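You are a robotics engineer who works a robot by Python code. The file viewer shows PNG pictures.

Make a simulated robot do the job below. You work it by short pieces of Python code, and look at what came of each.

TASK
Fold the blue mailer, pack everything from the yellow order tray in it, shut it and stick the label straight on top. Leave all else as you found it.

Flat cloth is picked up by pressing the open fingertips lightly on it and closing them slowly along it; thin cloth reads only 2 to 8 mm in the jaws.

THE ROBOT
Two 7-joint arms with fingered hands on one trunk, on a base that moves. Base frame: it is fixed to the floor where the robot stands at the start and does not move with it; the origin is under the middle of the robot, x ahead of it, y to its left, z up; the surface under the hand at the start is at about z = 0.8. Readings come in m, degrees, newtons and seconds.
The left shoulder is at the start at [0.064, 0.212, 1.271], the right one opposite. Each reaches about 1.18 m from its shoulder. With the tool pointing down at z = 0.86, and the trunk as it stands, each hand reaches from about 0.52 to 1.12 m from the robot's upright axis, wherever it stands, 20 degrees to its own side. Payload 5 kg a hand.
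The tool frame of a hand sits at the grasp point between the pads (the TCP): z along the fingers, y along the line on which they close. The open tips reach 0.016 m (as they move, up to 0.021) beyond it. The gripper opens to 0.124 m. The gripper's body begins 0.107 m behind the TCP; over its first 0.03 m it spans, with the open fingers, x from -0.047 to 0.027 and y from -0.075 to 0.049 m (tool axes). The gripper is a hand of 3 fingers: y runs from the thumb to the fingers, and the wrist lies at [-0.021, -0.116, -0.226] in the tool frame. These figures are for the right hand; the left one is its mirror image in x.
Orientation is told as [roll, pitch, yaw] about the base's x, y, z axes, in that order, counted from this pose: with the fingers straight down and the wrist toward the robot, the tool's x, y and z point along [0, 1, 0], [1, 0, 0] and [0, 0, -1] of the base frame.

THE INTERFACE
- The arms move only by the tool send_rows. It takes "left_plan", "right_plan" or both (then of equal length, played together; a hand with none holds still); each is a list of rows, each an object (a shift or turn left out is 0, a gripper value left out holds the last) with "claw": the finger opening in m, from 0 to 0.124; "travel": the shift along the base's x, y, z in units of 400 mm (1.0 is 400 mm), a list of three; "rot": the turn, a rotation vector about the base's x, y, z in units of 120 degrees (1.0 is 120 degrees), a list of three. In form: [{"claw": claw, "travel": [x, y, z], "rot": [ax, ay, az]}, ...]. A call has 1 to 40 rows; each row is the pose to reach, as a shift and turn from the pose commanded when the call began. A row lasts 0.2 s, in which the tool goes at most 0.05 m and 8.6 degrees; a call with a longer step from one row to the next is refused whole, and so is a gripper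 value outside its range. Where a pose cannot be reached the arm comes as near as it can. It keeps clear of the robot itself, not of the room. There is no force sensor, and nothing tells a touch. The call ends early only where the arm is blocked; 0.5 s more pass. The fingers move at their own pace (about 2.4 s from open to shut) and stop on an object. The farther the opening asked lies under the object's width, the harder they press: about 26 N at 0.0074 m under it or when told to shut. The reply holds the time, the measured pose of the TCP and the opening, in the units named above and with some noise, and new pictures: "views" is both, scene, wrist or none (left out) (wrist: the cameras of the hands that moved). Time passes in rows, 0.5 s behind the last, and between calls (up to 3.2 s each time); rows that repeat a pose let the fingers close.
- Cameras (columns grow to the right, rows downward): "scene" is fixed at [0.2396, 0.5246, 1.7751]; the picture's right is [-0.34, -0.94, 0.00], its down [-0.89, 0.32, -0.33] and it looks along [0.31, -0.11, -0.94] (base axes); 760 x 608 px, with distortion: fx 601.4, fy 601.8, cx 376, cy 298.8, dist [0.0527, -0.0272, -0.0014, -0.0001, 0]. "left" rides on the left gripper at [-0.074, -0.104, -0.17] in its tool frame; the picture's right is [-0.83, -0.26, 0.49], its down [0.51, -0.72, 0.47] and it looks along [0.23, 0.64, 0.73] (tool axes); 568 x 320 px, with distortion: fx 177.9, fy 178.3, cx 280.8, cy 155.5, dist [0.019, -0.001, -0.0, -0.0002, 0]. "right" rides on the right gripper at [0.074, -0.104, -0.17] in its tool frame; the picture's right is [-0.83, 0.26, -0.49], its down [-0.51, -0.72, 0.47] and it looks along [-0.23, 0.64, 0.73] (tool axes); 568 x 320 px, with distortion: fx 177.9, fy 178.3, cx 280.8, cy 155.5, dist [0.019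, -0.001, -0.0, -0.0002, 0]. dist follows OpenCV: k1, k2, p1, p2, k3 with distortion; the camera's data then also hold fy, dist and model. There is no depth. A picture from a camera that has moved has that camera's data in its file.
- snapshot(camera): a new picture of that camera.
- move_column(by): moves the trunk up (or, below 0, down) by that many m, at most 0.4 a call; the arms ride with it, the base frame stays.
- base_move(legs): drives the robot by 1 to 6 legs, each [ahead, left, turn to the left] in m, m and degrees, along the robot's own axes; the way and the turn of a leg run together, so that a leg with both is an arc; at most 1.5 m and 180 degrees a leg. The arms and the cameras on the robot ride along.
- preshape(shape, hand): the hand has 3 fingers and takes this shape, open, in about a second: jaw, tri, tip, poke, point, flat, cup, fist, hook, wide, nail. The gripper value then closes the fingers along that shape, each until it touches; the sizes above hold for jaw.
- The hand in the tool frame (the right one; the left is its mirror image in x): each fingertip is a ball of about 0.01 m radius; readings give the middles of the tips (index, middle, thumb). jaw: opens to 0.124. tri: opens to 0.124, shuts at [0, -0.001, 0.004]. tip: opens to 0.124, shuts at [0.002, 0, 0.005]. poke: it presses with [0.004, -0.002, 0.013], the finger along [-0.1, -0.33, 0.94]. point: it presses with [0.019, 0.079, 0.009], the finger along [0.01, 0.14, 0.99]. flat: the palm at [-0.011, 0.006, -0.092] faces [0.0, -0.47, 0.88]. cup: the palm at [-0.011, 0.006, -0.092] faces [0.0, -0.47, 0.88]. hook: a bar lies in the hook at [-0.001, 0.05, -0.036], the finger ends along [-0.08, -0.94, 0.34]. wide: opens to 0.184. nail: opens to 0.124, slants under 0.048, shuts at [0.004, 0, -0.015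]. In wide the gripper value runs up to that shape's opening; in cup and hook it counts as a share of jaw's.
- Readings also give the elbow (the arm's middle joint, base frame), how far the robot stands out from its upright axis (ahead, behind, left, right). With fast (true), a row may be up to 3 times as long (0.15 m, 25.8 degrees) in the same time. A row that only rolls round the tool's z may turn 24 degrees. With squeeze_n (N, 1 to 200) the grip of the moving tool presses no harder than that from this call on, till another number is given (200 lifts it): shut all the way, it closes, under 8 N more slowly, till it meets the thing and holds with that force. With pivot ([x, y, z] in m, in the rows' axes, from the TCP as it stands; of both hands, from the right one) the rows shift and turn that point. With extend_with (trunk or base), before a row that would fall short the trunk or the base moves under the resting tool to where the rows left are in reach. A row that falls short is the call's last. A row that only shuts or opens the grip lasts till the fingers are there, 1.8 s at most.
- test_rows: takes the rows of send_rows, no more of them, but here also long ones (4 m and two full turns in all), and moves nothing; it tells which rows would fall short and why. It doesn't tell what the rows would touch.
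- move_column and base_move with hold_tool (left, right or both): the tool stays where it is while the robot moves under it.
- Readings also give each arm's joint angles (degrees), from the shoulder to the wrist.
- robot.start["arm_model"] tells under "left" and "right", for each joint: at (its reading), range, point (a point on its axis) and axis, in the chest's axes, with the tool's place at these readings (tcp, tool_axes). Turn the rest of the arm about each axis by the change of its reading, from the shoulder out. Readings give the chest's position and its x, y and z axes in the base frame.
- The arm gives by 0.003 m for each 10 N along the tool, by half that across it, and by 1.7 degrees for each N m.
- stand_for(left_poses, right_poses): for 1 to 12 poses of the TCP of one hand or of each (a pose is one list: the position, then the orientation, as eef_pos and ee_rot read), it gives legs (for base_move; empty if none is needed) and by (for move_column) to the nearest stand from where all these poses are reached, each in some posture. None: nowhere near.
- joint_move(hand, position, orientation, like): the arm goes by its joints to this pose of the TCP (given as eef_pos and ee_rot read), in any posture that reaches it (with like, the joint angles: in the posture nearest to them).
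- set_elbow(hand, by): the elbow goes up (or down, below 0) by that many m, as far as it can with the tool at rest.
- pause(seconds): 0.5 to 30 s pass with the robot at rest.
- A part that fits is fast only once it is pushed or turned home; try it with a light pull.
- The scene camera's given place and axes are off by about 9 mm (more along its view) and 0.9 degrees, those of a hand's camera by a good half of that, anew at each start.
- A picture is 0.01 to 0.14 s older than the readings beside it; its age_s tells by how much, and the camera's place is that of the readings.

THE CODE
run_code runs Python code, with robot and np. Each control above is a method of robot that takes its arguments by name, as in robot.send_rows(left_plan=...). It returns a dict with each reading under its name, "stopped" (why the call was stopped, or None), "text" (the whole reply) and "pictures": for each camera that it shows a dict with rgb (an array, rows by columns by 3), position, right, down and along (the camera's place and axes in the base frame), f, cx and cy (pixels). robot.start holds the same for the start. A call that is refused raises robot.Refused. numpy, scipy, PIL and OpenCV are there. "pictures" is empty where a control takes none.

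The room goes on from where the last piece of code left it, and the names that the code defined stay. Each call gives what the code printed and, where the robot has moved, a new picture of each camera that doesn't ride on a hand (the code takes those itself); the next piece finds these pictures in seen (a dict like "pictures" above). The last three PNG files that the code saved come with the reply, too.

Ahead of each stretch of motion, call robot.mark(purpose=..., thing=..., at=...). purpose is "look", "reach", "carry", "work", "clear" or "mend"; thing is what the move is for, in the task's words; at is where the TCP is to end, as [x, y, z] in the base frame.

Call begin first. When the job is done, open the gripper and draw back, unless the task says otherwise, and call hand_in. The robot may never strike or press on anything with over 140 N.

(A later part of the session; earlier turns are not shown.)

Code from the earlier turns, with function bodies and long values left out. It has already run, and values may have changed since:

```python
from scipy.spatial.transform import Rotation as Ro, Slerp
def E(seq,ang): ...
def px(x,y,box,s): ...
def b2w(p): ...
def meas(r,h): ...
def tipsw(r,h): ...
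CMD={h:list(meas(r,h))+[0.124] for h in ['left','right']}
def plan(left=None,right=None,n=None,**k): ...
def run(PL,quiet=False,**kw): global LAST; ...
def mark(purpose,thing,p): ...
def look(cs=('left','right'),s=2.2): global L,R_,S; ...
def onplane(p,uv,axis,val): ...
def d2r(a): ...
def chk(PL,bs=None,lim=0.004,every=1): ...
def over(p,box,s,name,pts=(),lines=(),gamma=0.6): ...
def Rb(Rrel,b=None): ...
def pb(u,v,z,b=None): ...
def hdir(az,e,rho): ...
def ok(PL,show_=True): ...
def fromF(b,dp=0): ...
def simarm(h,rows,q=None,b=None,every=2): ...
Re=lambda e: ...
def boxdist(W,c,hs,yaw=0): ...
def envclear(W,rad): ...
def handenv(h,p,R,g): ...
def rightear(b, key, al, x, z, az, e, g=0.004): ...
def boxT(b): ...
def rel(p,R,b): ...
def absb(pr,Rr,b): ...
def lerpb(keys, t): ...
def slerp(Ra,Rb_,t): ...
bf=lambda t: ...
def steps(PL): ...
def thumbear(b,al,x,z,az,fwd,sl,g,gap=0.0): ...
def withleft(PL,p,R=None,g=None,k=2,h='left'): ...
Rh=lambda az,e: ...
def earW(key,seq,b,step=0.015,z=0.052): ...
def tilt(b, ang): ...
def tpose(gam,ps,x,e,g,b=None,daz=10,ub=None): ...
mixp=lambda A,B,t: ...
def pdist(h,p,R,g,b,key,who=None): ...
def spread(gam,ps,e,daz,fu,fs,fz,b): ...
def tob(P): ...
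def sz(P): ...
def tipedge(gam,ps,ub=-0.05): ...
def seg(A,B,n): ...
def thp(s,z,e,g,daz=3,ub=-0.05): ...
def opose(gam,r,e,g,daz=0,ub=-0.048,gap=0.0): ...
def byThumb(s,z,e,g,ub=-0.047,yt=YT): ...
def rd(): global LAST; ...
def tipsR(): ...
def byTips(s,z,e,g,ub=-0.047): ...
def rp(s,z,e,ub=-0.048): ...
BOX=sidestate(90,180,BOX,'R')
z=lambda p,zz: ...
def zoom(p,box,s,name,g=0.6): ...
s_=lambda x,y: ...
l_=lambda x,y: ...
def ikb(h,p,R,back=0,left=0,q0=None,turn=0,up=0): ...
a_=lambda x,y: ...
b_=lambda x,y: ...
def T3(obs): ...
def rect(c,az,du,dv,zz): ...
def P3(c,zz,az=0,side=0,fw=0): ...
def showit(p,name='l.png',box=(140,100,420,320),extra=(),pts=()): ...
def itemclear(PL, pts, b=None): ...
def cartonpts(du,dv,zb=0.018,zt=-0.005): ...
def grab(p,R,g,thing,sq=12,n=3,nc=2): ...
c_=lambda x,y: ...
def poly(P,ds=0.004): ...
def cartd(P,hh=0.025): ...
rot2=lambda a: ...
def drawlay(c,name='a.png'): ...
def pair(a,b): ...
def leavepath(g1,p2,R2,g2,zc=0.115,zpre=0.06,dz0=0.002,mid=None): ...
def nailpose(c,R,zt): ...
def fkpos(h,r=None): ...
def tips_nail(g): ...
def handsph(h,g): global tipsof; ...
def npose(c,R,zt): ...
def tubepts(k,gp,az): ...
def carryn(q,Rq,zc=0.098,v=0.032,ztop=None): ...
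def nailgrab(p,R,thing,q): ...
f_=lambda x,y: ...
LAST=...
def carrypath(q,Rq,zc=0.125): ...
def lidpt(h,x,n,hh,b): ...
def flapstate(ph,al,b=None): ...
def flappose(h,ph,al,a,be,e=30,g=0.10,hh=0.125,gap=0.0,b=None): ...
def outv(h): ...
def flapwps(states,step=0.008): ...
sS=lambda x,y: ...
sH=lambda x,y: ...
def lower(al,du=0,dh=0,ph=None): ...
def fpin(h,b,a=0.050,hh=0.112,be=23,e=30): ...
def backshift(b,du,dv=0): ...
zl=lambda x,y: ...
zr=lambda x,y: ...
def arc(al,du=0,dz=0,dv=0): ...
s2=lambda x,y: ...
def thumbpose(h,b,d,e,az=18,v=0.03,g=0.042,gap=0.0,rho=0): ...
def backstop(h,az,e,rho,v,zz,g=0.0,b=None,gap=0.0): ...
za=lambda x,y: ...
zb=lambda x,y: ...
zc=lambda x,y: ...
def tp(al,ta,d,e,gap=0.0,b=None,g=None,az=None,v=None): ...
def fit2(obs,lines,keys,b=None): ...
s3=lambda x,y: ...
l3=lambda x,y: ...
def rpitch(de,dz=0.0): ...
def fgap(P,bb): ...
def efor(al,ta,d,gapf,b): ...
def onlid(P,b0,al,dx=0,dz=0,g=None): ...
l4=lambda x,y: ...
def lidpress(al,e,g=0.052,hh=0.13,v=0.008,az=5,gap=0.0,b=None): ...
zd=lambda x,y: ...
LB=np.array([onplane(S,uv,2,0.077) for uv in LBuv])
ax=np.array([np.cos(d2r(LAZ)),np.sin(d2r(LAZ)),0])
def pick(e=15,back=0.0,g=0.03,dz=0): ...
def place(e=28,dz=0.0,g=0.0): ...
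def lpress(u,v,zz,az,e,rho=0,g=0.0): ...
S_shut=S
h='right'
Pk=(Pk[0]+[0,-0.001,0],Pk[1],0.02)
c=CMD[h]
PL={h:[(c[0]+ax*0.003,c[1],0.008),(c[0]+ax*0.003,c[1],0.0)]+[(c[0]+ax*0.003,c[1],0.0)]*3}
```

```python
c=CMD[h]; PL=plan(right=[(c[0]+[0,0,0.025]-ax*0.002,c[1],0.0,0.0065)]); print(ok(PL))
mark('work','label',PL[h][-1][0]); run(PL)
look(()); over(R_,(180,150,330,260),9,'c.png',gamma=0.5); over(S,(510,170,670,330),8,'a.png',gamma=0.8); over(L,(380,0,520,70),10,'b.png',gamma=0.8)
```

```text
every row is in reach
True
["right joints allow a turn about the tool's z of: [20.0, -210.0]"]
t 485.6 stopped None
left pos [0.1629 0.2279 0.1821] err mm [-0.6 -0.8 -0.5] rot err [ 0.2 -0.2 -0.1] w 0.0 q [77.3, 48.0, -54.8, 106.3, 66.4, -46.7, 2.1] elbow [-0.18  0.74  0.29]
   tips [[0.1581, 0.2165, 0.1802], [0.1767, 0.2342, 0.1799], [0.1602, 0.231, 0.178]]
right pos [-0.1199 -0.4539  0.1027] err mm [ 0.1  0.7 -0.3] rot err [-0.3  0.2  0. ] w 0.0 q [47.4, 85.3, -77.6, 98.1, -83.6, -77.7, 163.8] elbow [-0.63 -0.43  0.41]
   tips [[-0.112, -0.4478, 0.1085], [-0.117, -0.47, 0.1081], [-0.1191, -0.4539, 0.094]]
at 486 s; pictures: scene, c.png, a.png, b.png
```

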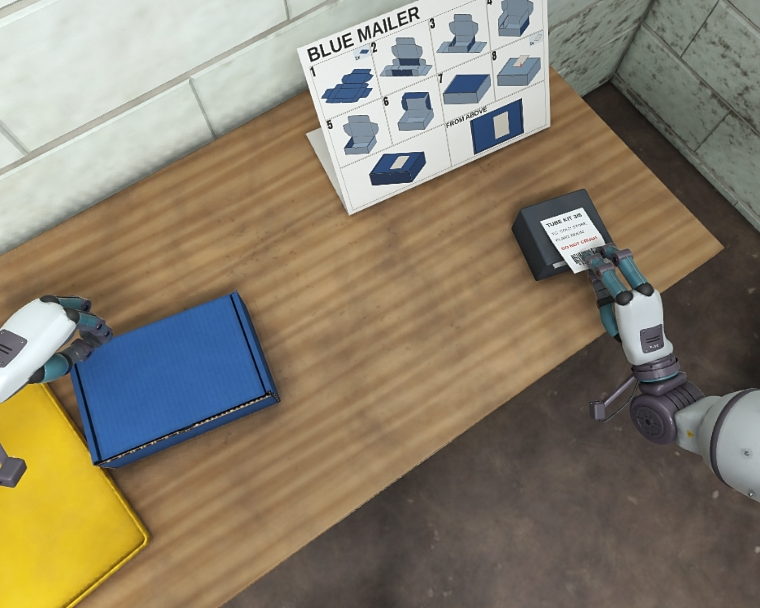

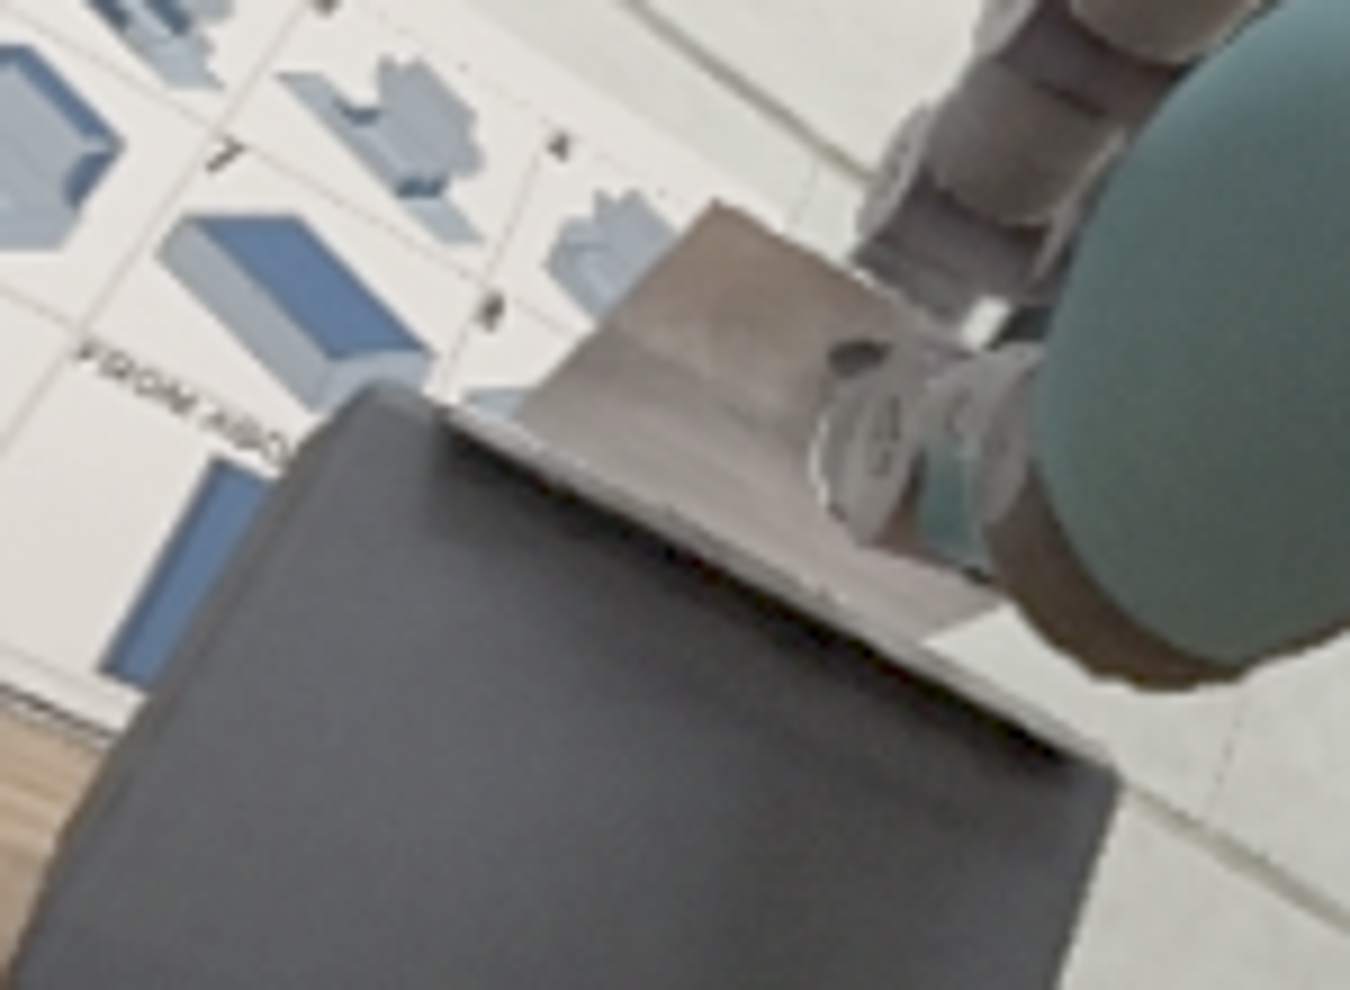

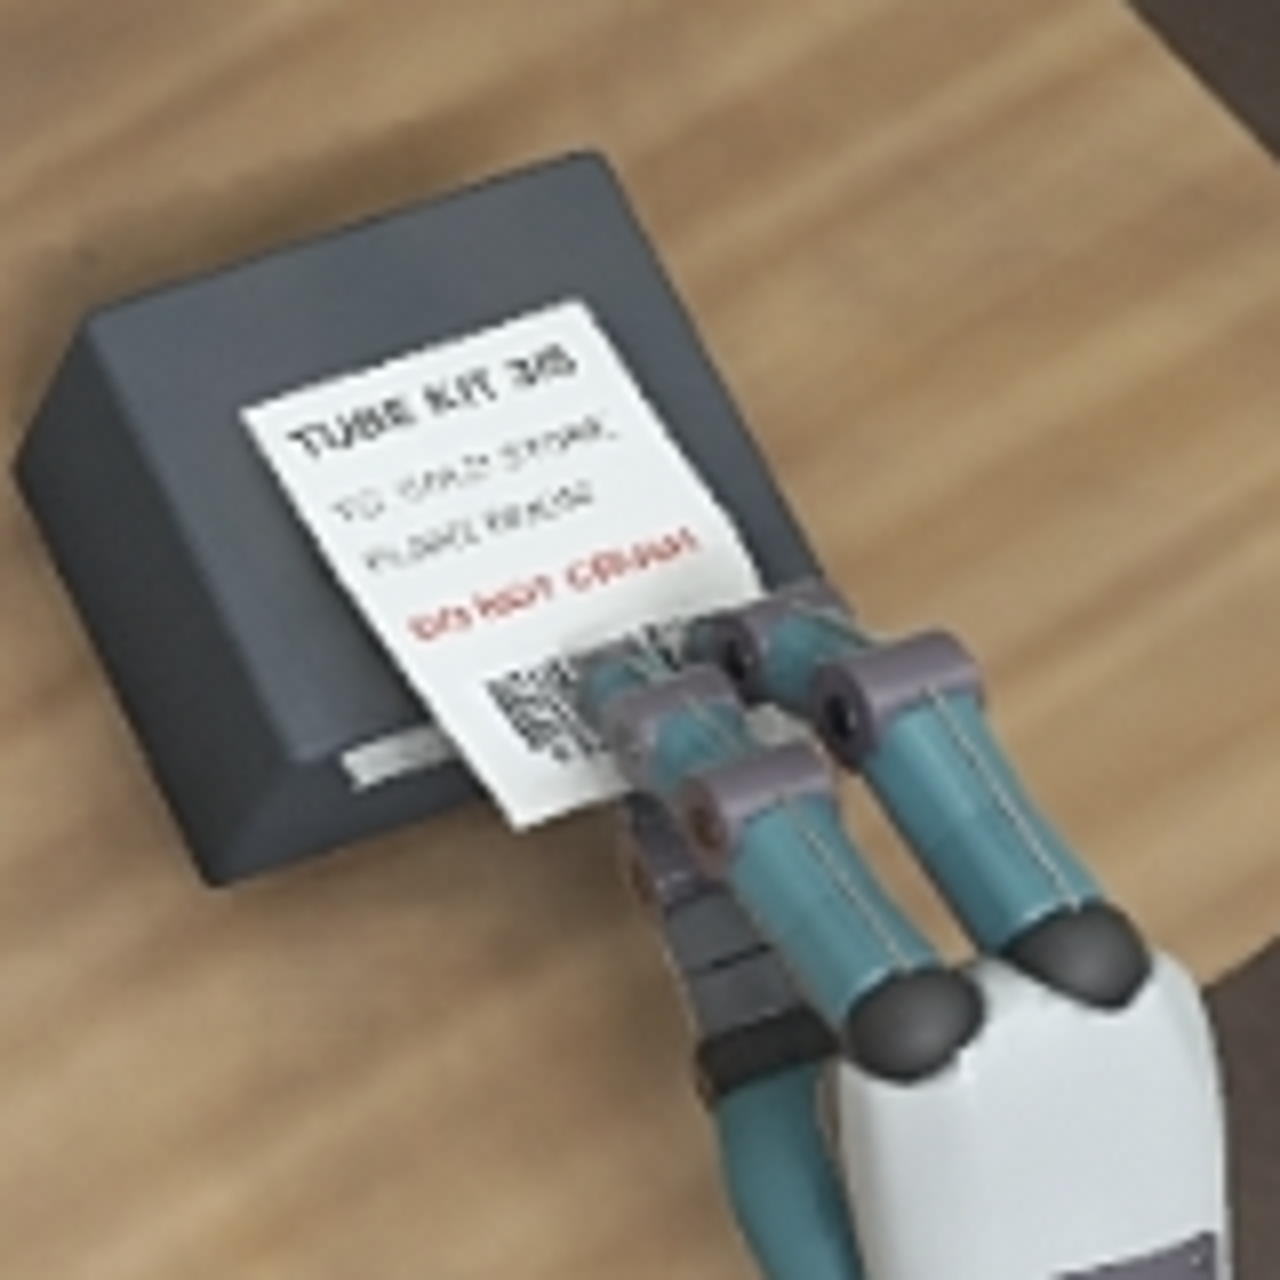

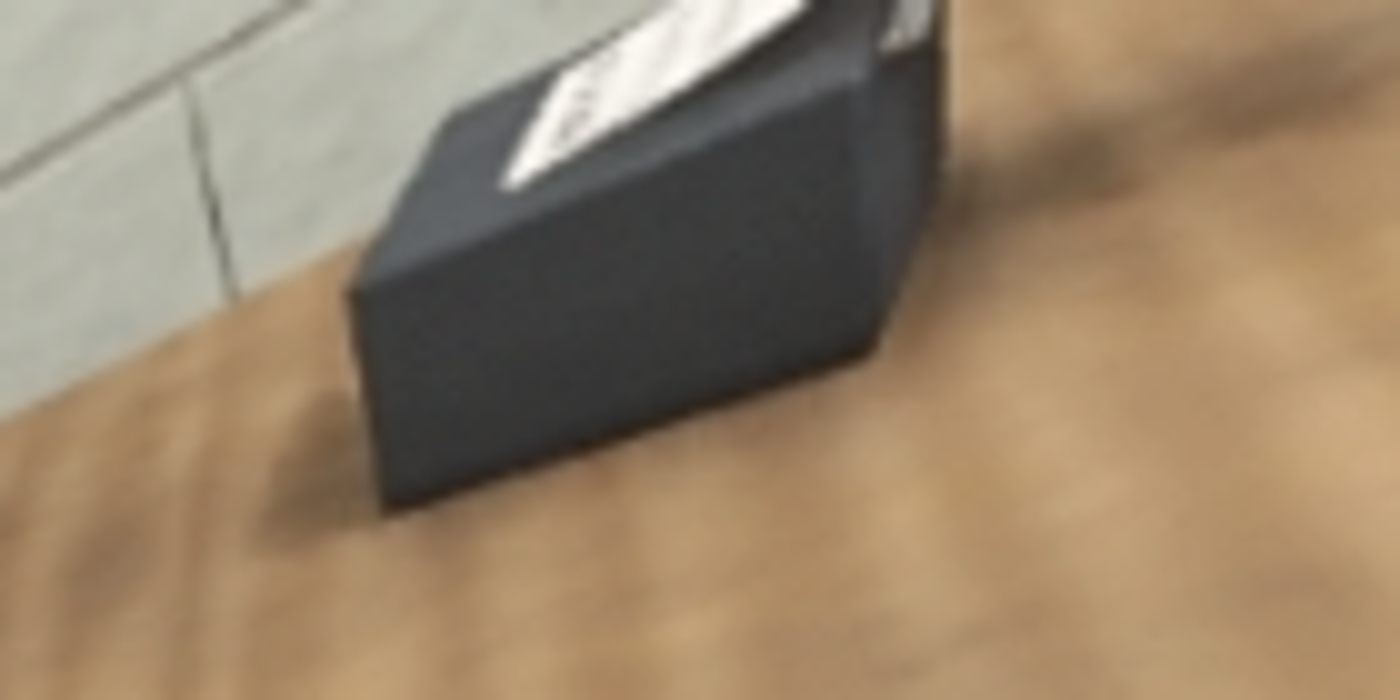

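```python
c=CMD[h]; Rm=Rb(hdir(0,22,0)); pm=pb(-0.05,-0.17,0.185); print(pm)
W=[(c[0]+[0,0.003,0.04],c[1],0.0,0.015),(c[0]+[0.015,0.06,0.075],slerp(c[1],Rm,0.15),0.0,0.03),(pm,Rm,0.0,0.035)]
PL=plan(right=W); print(len(PL[h]),ok(PL)); chk(PL,lim=0.02); simarm(h,PL[h],every=4)
mark('carry','label',pm); run(PL)
look(()); over(R_,(130,120,380,300),5.6,'c.png',gamma=0.6); over(S,(180,260,380,460),7,'a.png',gamma=0.8); over(L,(300,0,568,200),5.2,'b.png',gamma=0.8)
```

```text
[0.01807477 0.02859475 0.185     ]
every row is in reach
18 True
0 [-0.12  -0.454  0.118] [ 48  87 -77 100 -83 -77 163] 0.0 0.0 el [-0.63 -0.43  0.42] env 177 box 583
4 [-0.106 -0.397  0.177] [ 50  91 -75 112 -78 -74 155] 0.0 0.0 el [-0.64 -0.44  0.45] env 206 box 548
8 [-0.068 -0.266  0.18 ] [ 52  84 -74 123 -72 -72 136] 0.0 0.0 el [-0.61 -0.43  0.4 ] env 184 box 447
12 [-0.03  -0.135  0.182] [ 55  71 -73 129 -66 -73 116] 0.0 0.0 el [-0.55 -0.41  0.31] env 157 box 346
16 [ 0.009 -0.004  0.184] [ 58  54 -74 129 -61 -76  99] 0.0 0.0 el [-0.47 -0.35  0.22] env 128 box 252
17 [0.018 0.029 0.185] [ 59  50 -75 128 -60 -77  95] 0.0 0.0 el [-0.45 -0.33  0.2 ] env 119 box 233
["right joints allow a turn about the tool's z of: [180.0, -280.0]"]
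t 490.3 stopped None
left pos [0.1629 0.2279 0.1819] err mm [-0.6 -0.8 -0.7] rot err [ 0.2 -0.2 -0.1] w 0.0 q [77.9, 48.2, -55.3, 106.4, 66.5, -46.6, 2.4] elbow [-0.18  0.74  0.28]
   tips [[0.1581, 0.2165, 0.18], [0.1767, 0.2342, 0.1797], [0.1602, 0.231, 0.1778]]
right pos [0.019  0.0276 0.1837] err mm [ 1.  -1.  -1.3] rot err [-0.4 -0.  -0.2] w 0.0 q [59.5, 49.7, -75.3, 128.1, -60.3, -77.4, 95.1] elbow [-0.44 -0.33  0.2 ]
   tips [[0.0273, 0.034, 0.1887], [0.0217, 0.012, 0.1883], [0.0188, 0.0279, 0.175]]
at 490 s; pictures: scene, c.png, a.png, b.png
```

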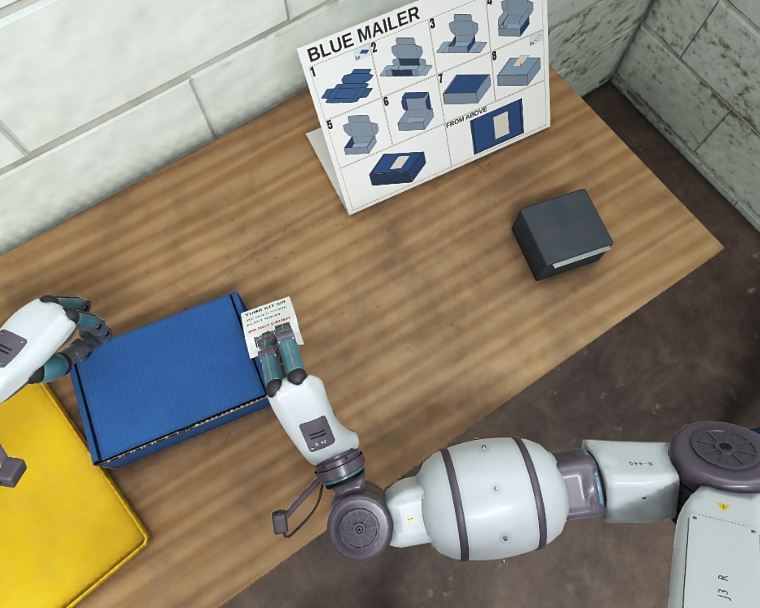

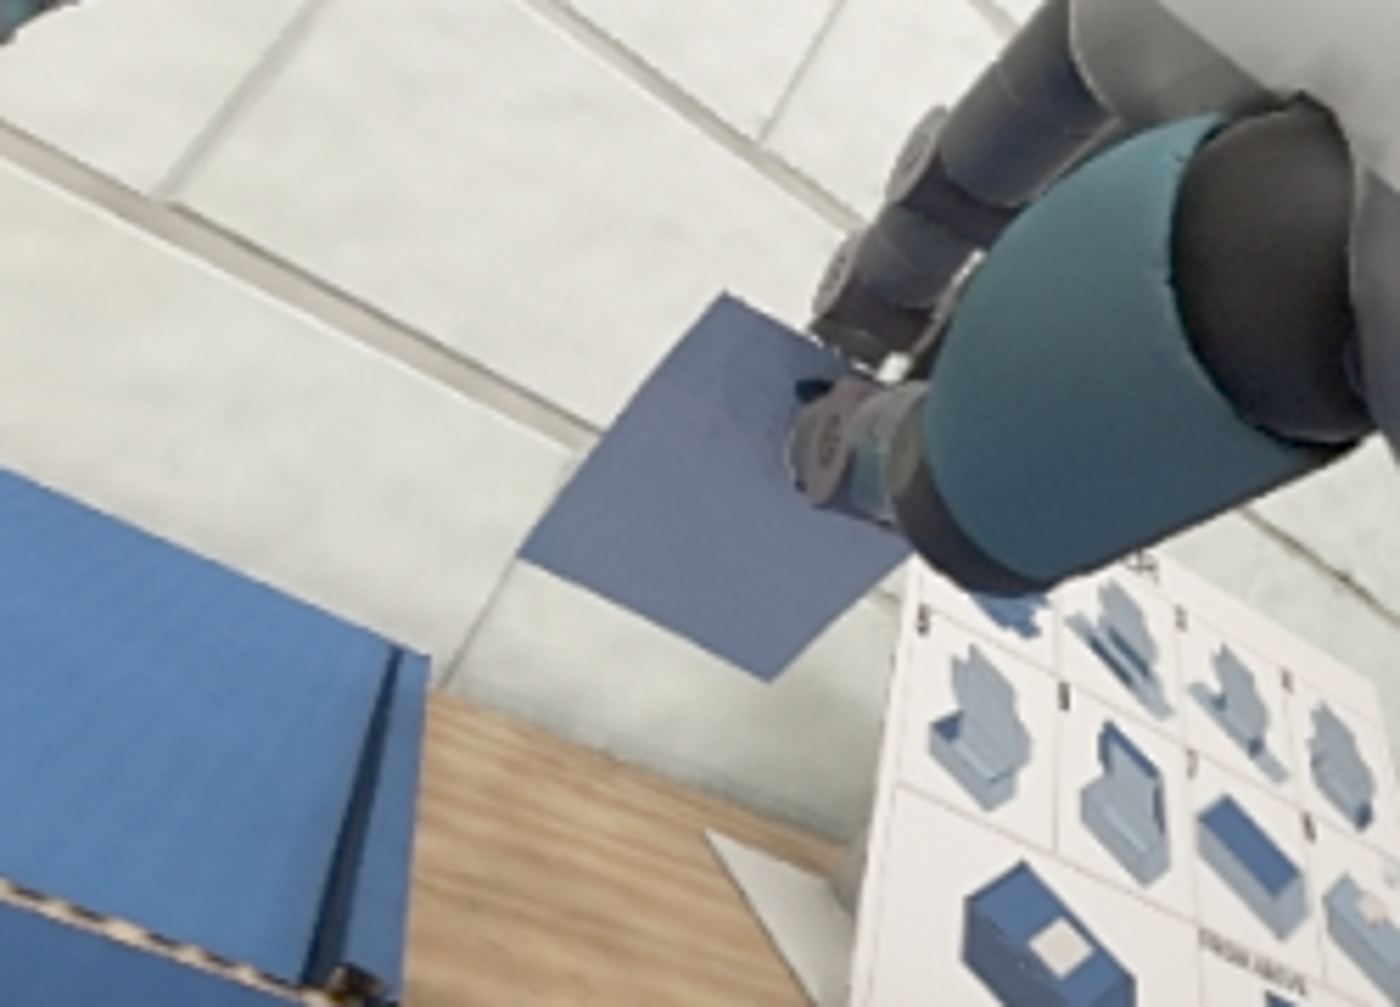

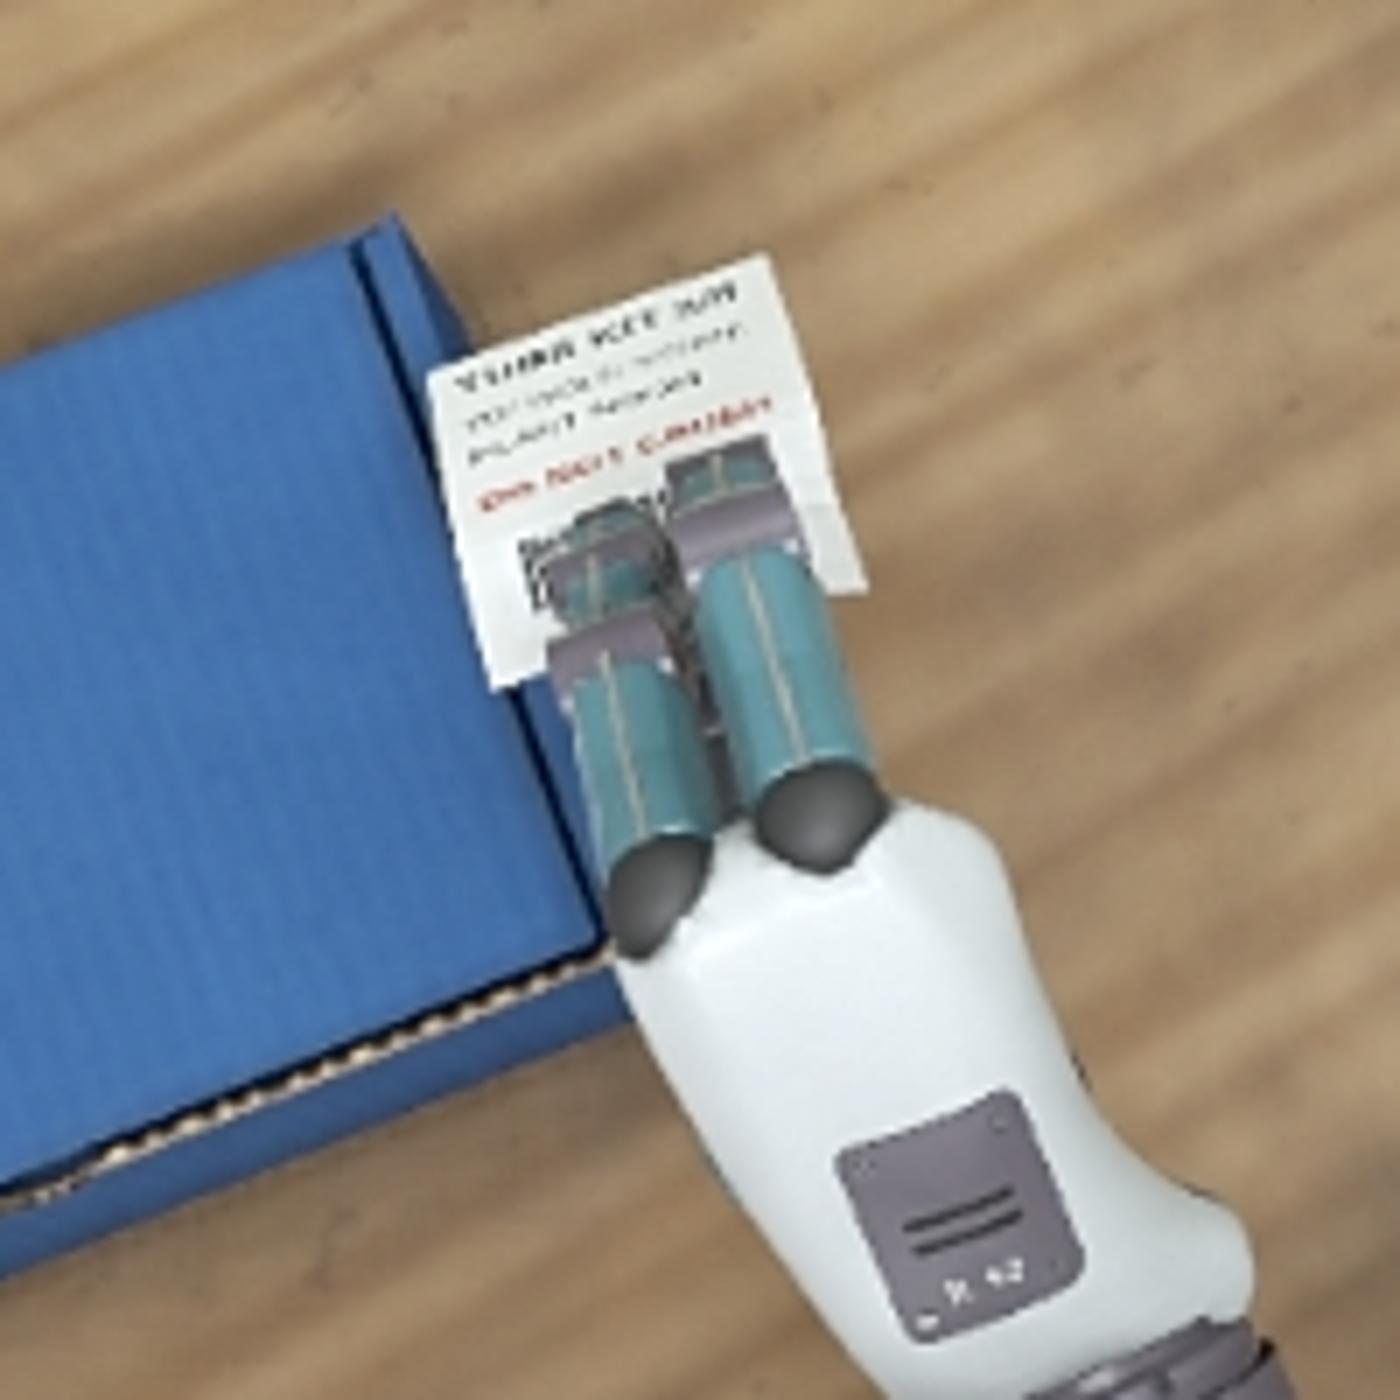

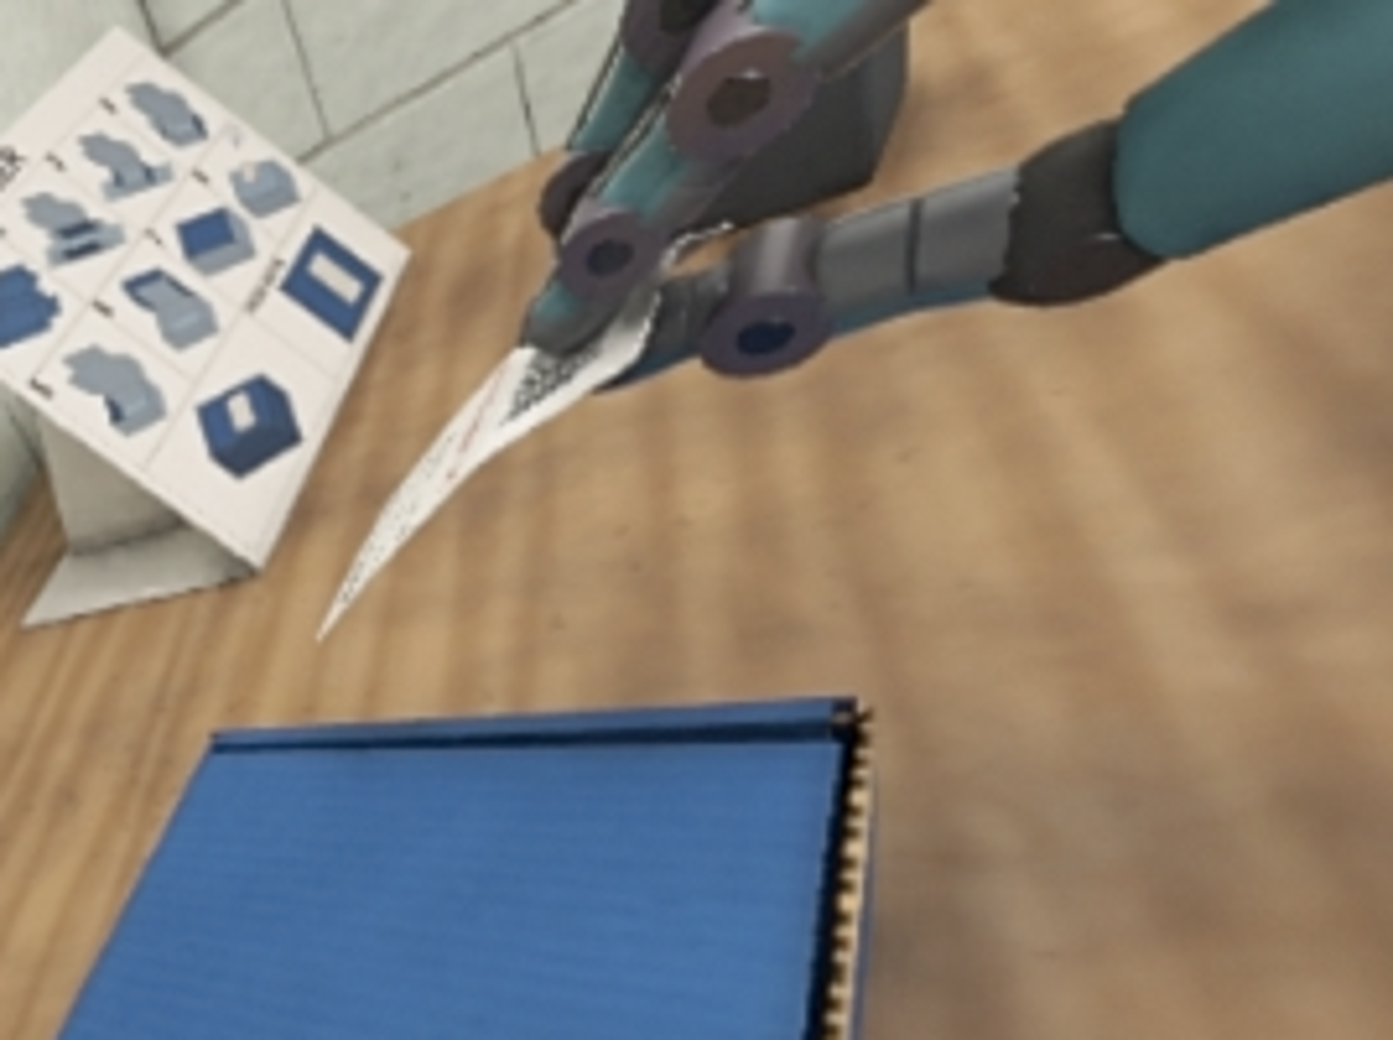

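```python
sa=lambda x,y:px(x,y,(180,260,380,460),7); ra_=lambda x,y:px(x,y,(130,120,380,300),5.6); la=lambda x,y:px(x,y,(300,0,568,200),5.2)
sb=lambda x,y:px(x,y,(40,260,310,490),5.2); lh=lambda x,y:px(x,y,(0,0,568,320),2.46)
obs=[(S_shut,('oR',0.081,0.087),sb(1020,157)),(S_shut,('oR',0.081,-0.087),sb(1200,682)),(S_shut,('oL',0.081,0.087),sb(279,1062)),(S_shut,('lid',0.171,-0.122),sb(1168,692)),(S_shut,('lid',0.171,0.122),sb(322,1042)),(S_shut,('lid',0,-0.122),sb(988,182)),
(L,('oR',0.081,0.087),la(213,733)),(L,('oR',0.081,-0.087),la(857,699)),(L,('lid',0.171,-0.122),la(840,742)),(L,('oL',0.081,-0.087),lh(667,680)),(R_,('oR',0.081,0.087),ra_(431,656)),(R_,('lid',0.171,-0.122),ra_(300,985))]
b=fit2(obs,[],['u','v','yaw','lid'],BOX); BOX.update(b)
for nm_,o in [('FL',[(S,sa(427,375)),(R_,ra_(518,555)),(L,la(318,641))]),('FR',[(S,sa(767,252)),(R_,ra_(768,682))]),('NL',[(S,sa(492,690)),(R_,ra_(725,290)),(L,la(643,345))])]:
    X,res=T3(o); print(nm_,tob(X).round(4),res); globals()['X'+nm_]=X
print('NR',tob(onplane(S,sa(868,590),2,XNL[2])).round(4),'TCP',tob(meas(LAST,'right')[0]).round(4))
# same-camera check of the yaw
for p,a,c in [(S,sa(427,375),sa(767,252)),(R_,ra_(518,555),ra_(768,682))]:
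    zz=(XFL[2]+XFR[2])/2; A_1,A_2=tob(onplane(p,a,2,zz)),tob(onplane(p,c,2,zz)); print(A_1.round(4),A_2.round(4),np.degrees(np.arctan2(-(A_1-A_2)[0],(A_1-A_2)[1])).round(1))
for a,c in [(sb(322,1042),sb(1168,692)),(sb(400,400),sb(988,180))]:
    A_1,A_2=tob(onplane(S,a,2,0.08)),tob(onplane(S,c,2,0.08)); print('box edge',A_1.round(4),A_2.round(4),np.degrees(np.arctan2(-(A_1-A_2)[0],(A_1-A_2)[1])).round(1))
```

```text
{'u': 0.0997, 'v': 0.1843, 'yaw': -11.6, 'lid': 90.5} res [1.7 2.  0.6 0.1 1.9 1.5 0.9 1.  2.2 0.9 2.7 0.9]
FL [ 0.0333 -0.1325  0.1234] [[-0.0, -0.2], [-0.9, 0.3], [0.2, -0.7]]
FR [ 0.032  -0.2082  0.1234] [[-0.3, -0.0], [0.2, 0.2]]
NL [-0.0582 -0.1306  0.1906] [[0.2, -0.0], [0.7, -0.8], [-0.3, 1.1]]
NR [-0.067  -0.2034  0.1906] TCP [-0.0475 -0.1698  0.1837]
[ 0.033  -0.1324  0.1234] [ 0.0317 -0.2086  0.1234] -1.0
[ 0.0412 -0.1345  0.1234] [ 0.0325 -0.208   0.1234] -6.7
box edge [-0.0853  0.123   0.08  ] [-0.0827 -0.1219  0.08  ] 0.6
box edge [0.0861 0.0583 0.08  ] [ 0.0865 -0.1223  0.08  ] 0.1
at 490 s; pictures: none, as the robot has not moved
```

```python
c=CMD[h]; Rh_=E('z',1.2)@c[1]; pR=meas(LAST,'right')[0]; offF=E('z',1.2)@((XFL+XFR)/2-c[0]); print(offF)
UF=0.058
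ph=pb(UF,0,0.0825+0.013)-offF; print(tob(ph))
W=[(pb(-0.032,-0.06,0.172),slerp(c[1],Rh_,0.7),0.0,0.03),(ph,Rh_,0.0,0.018)]
PL=plan(right=W); print(len(PL[h]),ok(PL)); chk(PL,lim=0.02); simarm(h,PL[h],every=4)
mark('carry','label',ph); run(PL)
look(()); over(R_,(130,120,380,300),5.6,'c.png',gamma=0.6); over(S,(60,280,290,480),6,'a.png',gamma=0.8); over(L,(260,100,520,320),5.2,'b.png',gamma=0.8)
```

```text
[ 0.07967841 -0.01602961 -0.0616    ]
[-0.02327406 -0.00035181  0.1571    ]
every row is in reach
8 True
0 [0.027 0.054 0.182] [ 60  46 -76 127 -60 -78  94] 0.0 0.0 el [-0.43 -0.31  0.19] env 108 box 215
4 [0.061 0.145 0.169] [ 62  34 -77 120 -61 -79  89] 0.0 0.0 el [-0.37 -0.24  0.14] env 71 box 166
7 [0.077 0.189 0.157] [ 62  28 -78 115 -62 -80  88] 0.0 0.0 el [-0.35 -0.2   0.13] env 55 box 149
["right joints allow a turn about the tool's z of: [150.0, -300.0]"]
t 492.5 stopped None
left pos [0.1627 0.2276 0.1822] err mm [-0.8 -1.1 -0.4] rot err [ 0.2 -0.2 -0.1] w 0.0 q [77.8, 48.2, -55.4, 106.4, 66.5, -46.5, 2.3] elbow [-0.17  0.74  0.29]
   tips [[0.1579, 0.2162, 0.1803], [0.1765, 0.234, 0.18], [0.1601, 0.2307, 0.1781]]
right pos [0.0774 0.1902 0.1575] err mm [0.5 1.5 0.4] rot err [-0.5 -0.1 -0.2] w 0.0 q [61.6, 27.7, -77.8, 114.6, -62.5, -79.5, 87.6] elbow [-0.35 -0.19  0.13]
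   tips [[0.0855, 0.1968, 0.1625], [0.0814, 0.1743, 0.1612], [0.0772, 0.1905, 0.1488]]
at 492 s; pictures: scene, c.png, a.png, b.png
```

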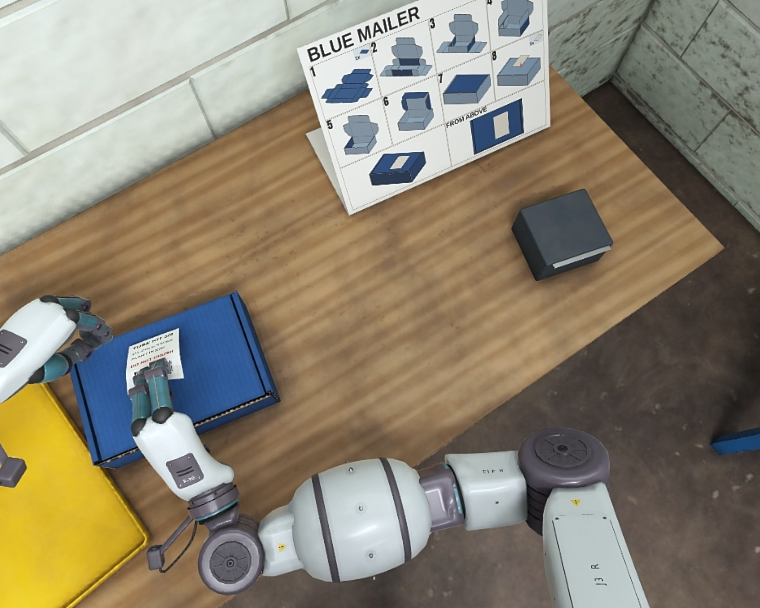

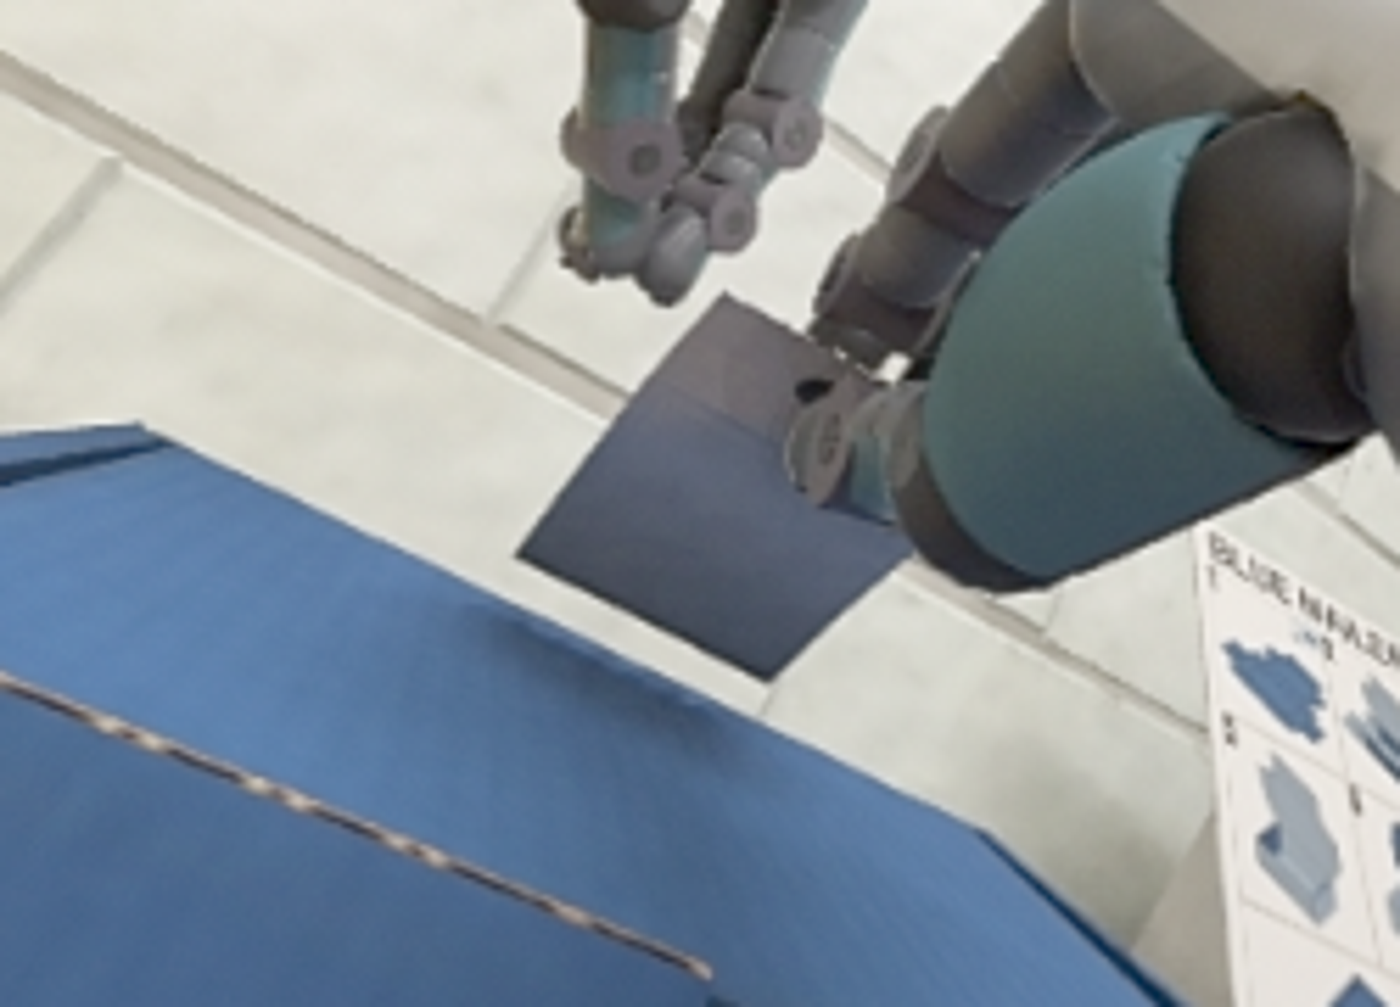

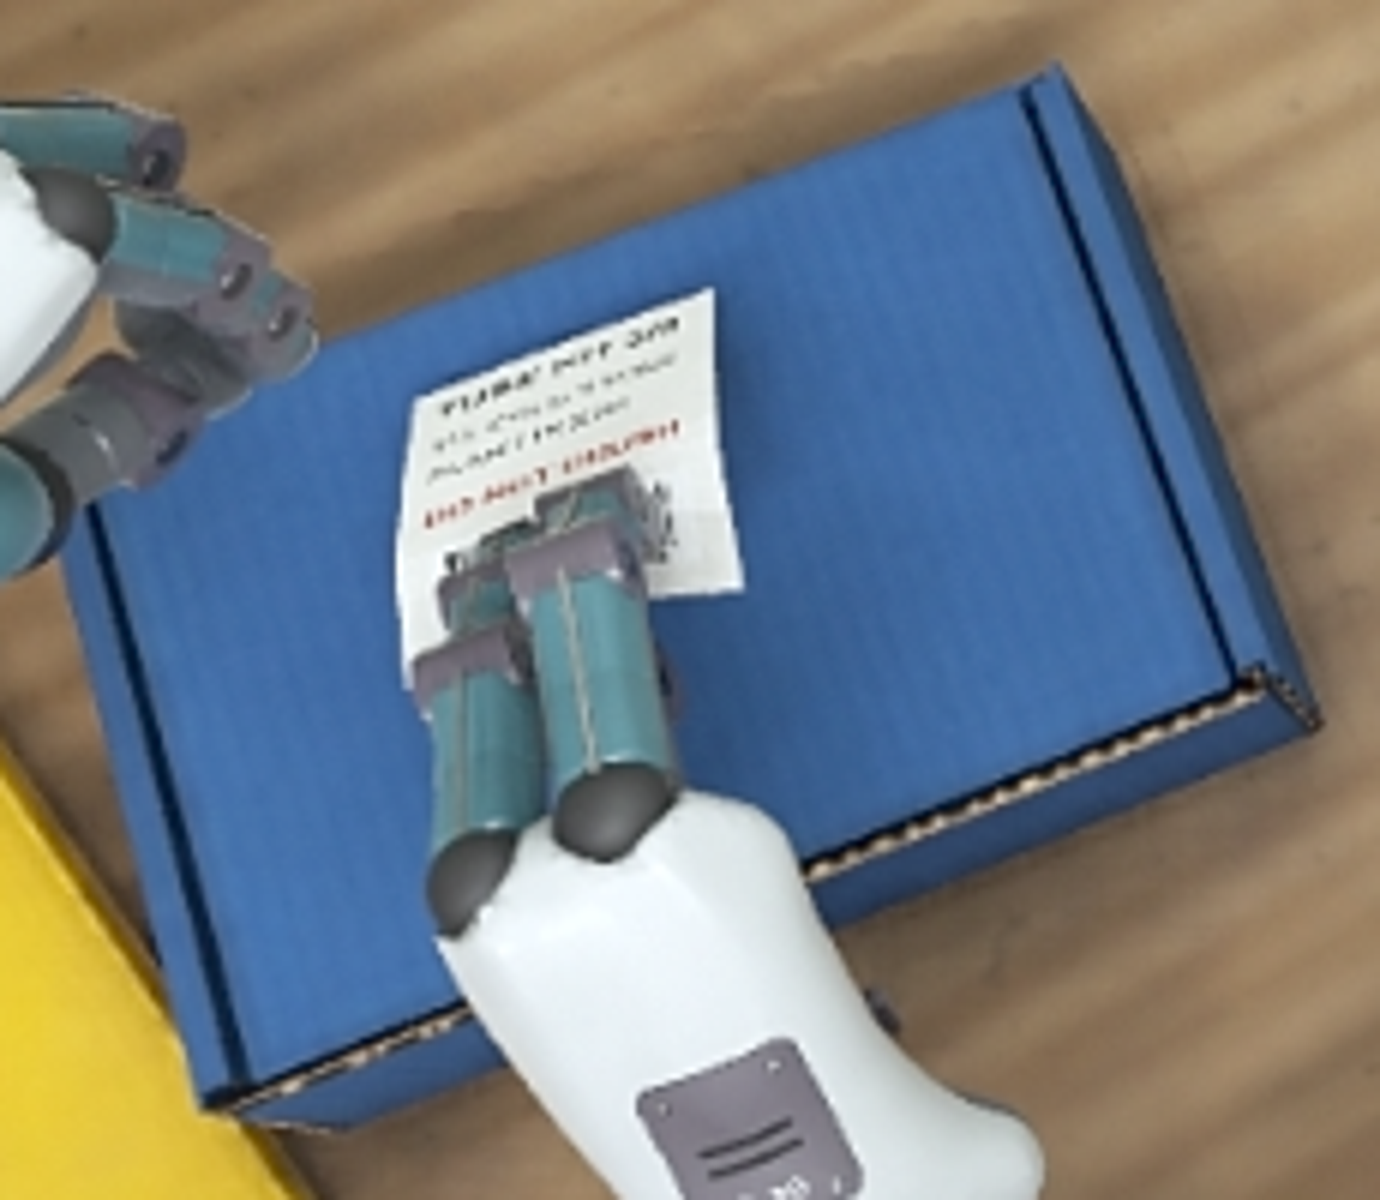

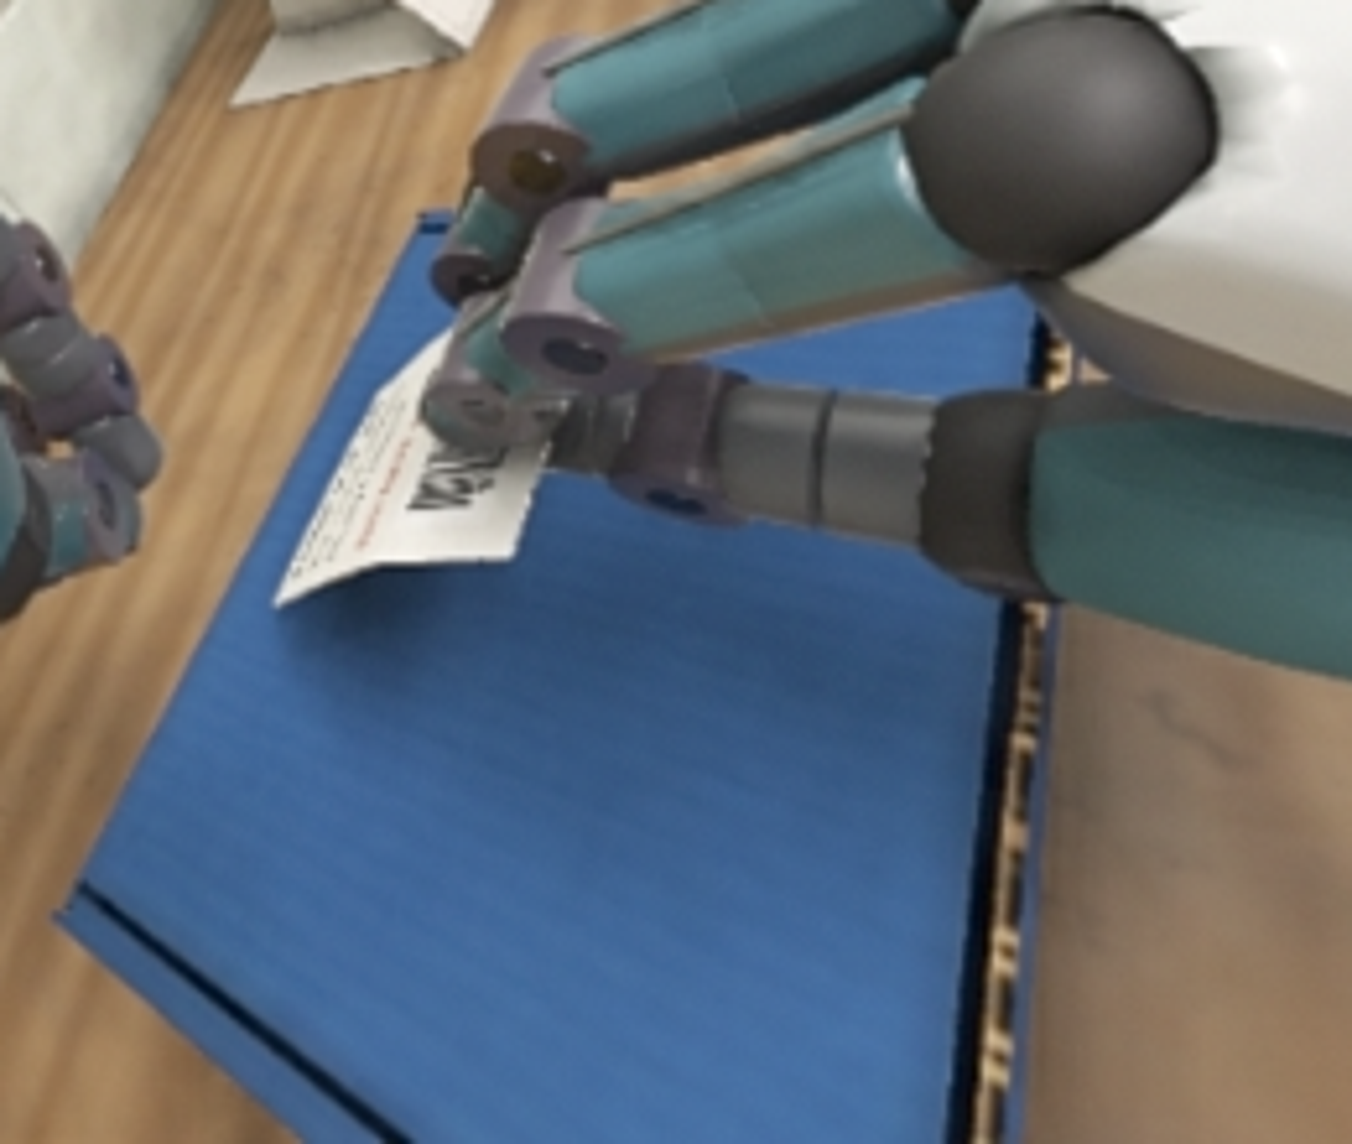

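```python
sa=lambda x,y:px(x,y,(60,280,290,480),6); la=lambda x,y:px(x,y,(260,100,520,320),5.2)
for nm_,o in [('FL',[(S,sa(416,401)),(R_,ra_(516,555)),(L,la(275,606))]),('FR',[(S,sa(713,288)),(R_,ra_(768,683)),(L,la(378,392))]),('NL',[(S,sa(402,688)),(R_,ra_(725,292)),(L,la(513,558))])]:
    X,res=T3(o); print(nm_,tob(X).round(4),res); globals()['X'+nm_]=X
zz=(XFL[2]+XFR[2])/2; A_1,A_2=tob(onplane(S,sa(416,401),2,zz)),tob(onplane(S,sa(713,288),2,zz)); print(np.degrees(np.arctan2(-(A_1-A_2)[0],(A_1-A_2)[1])).round(1))
print('NR',tob(onplane(S,sa(745,590),2,XNL[2])).round(4),'TCP',tob(meas(LAST,'right')[0]).round(4))
c=CMD[h]; t0=tob(c[0]); F0=tob((XFL+XFR)/2); print(F0-t0,np.linalg.norm(F0-t0))
def lay(zz,de,back=0.0):
    r=np.hypot(*(F0-t0)[[0,2]]); u=F0[0]-np.sqrt(r*r-(zz-0.0825)**2)-back
    return pb(u,t0[1],zz),Ro.from_rotvec((pb(0,1,0)-pb(0,0,0))*d2r(de)).as_matrix()@c[1],0.0
z1=t0[2]-(F0[2]-0.0825); W=[lay(z1,0)+(0.01,),lay(0.128,1,0.001)+(0.01,),lay(0.111,2,0.002)+(0.008,)]
print([tob(w[0]).round(4) for w in W], np.degrees(np.arcsin(-W[-1][1][2,2])))
PL=plan(right=W); print(len(PL[h]),ok(PL)); chk(PL,lim=0.012); simarm(h,PL[h],every=2); print(handenv(h,*PL[h][-1]))
```

```text
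FL [0.0564 0.0401 0.0984] [[-0.4, -0.1], [-0.4, 0.0], [0.4, -0.5]]
FR [ 0.0574 -0.0356  0.0977] [[-0.5, -0.2], [0.2, 0.2], [0.2, -0.0]]
NL [-0.0338  0.0405  0.1637] [[0.2, -0.2], [-0.6, -0.3], [0.5, -0.3]]
0.3
NR [-0.0418 -0.0359  0.1637] TCP [-0.0231  0.0012  0.1575]
[ 0.08020326  0.00257554 -0.05905   ] 0.09962980707897996
[array([-0.0233, -0.0004,  0.1415]), array([-0.0327, -0.0004,  0.128 ]), array([-0.0405, -0.0004,  0.111 ])] 23.99940908039013
every row is in reach
6 True
3 {'right': {'lid': ('thumb', 11), 'tuck': ('thumb', 12)}}
4 {'right': {'F': ('thumb', 6), 'lid': ('thumb', 5), 'tuck': ('thumb', 5)}}
5 {'right': {'F': ('thumb', 0), 'lid': ('thumb', -2), 'tuck': ('thumb', -1)}}
0 [0.077 0.189 0.148] [ 61  28 -78 114 -63 -79  89] 0.0 0.0 el [-0.35 -0.19  0.12] env 48 box 149
2 [0.07  0.19  0.132] [ 60  28 -79 113 -64 -80  90] 0.0 0.0 el [-0.36 -0.19  0.12] env 39 box 154
4 [0.063 0.192 0.118] [ 59  28 -79 113 -64 -80  90] 0.0 0.0 el [-0.36 -0.19  0.11] env 33 box 160
5 [0.06  0.192 0.111] [ 59  28 -79 113 -64 -80  91] 0.0 0.0 el [-0.37 -0.19  0.11] env 30 box 162
('cam', 33)
at 492 s; pictures: scene
```

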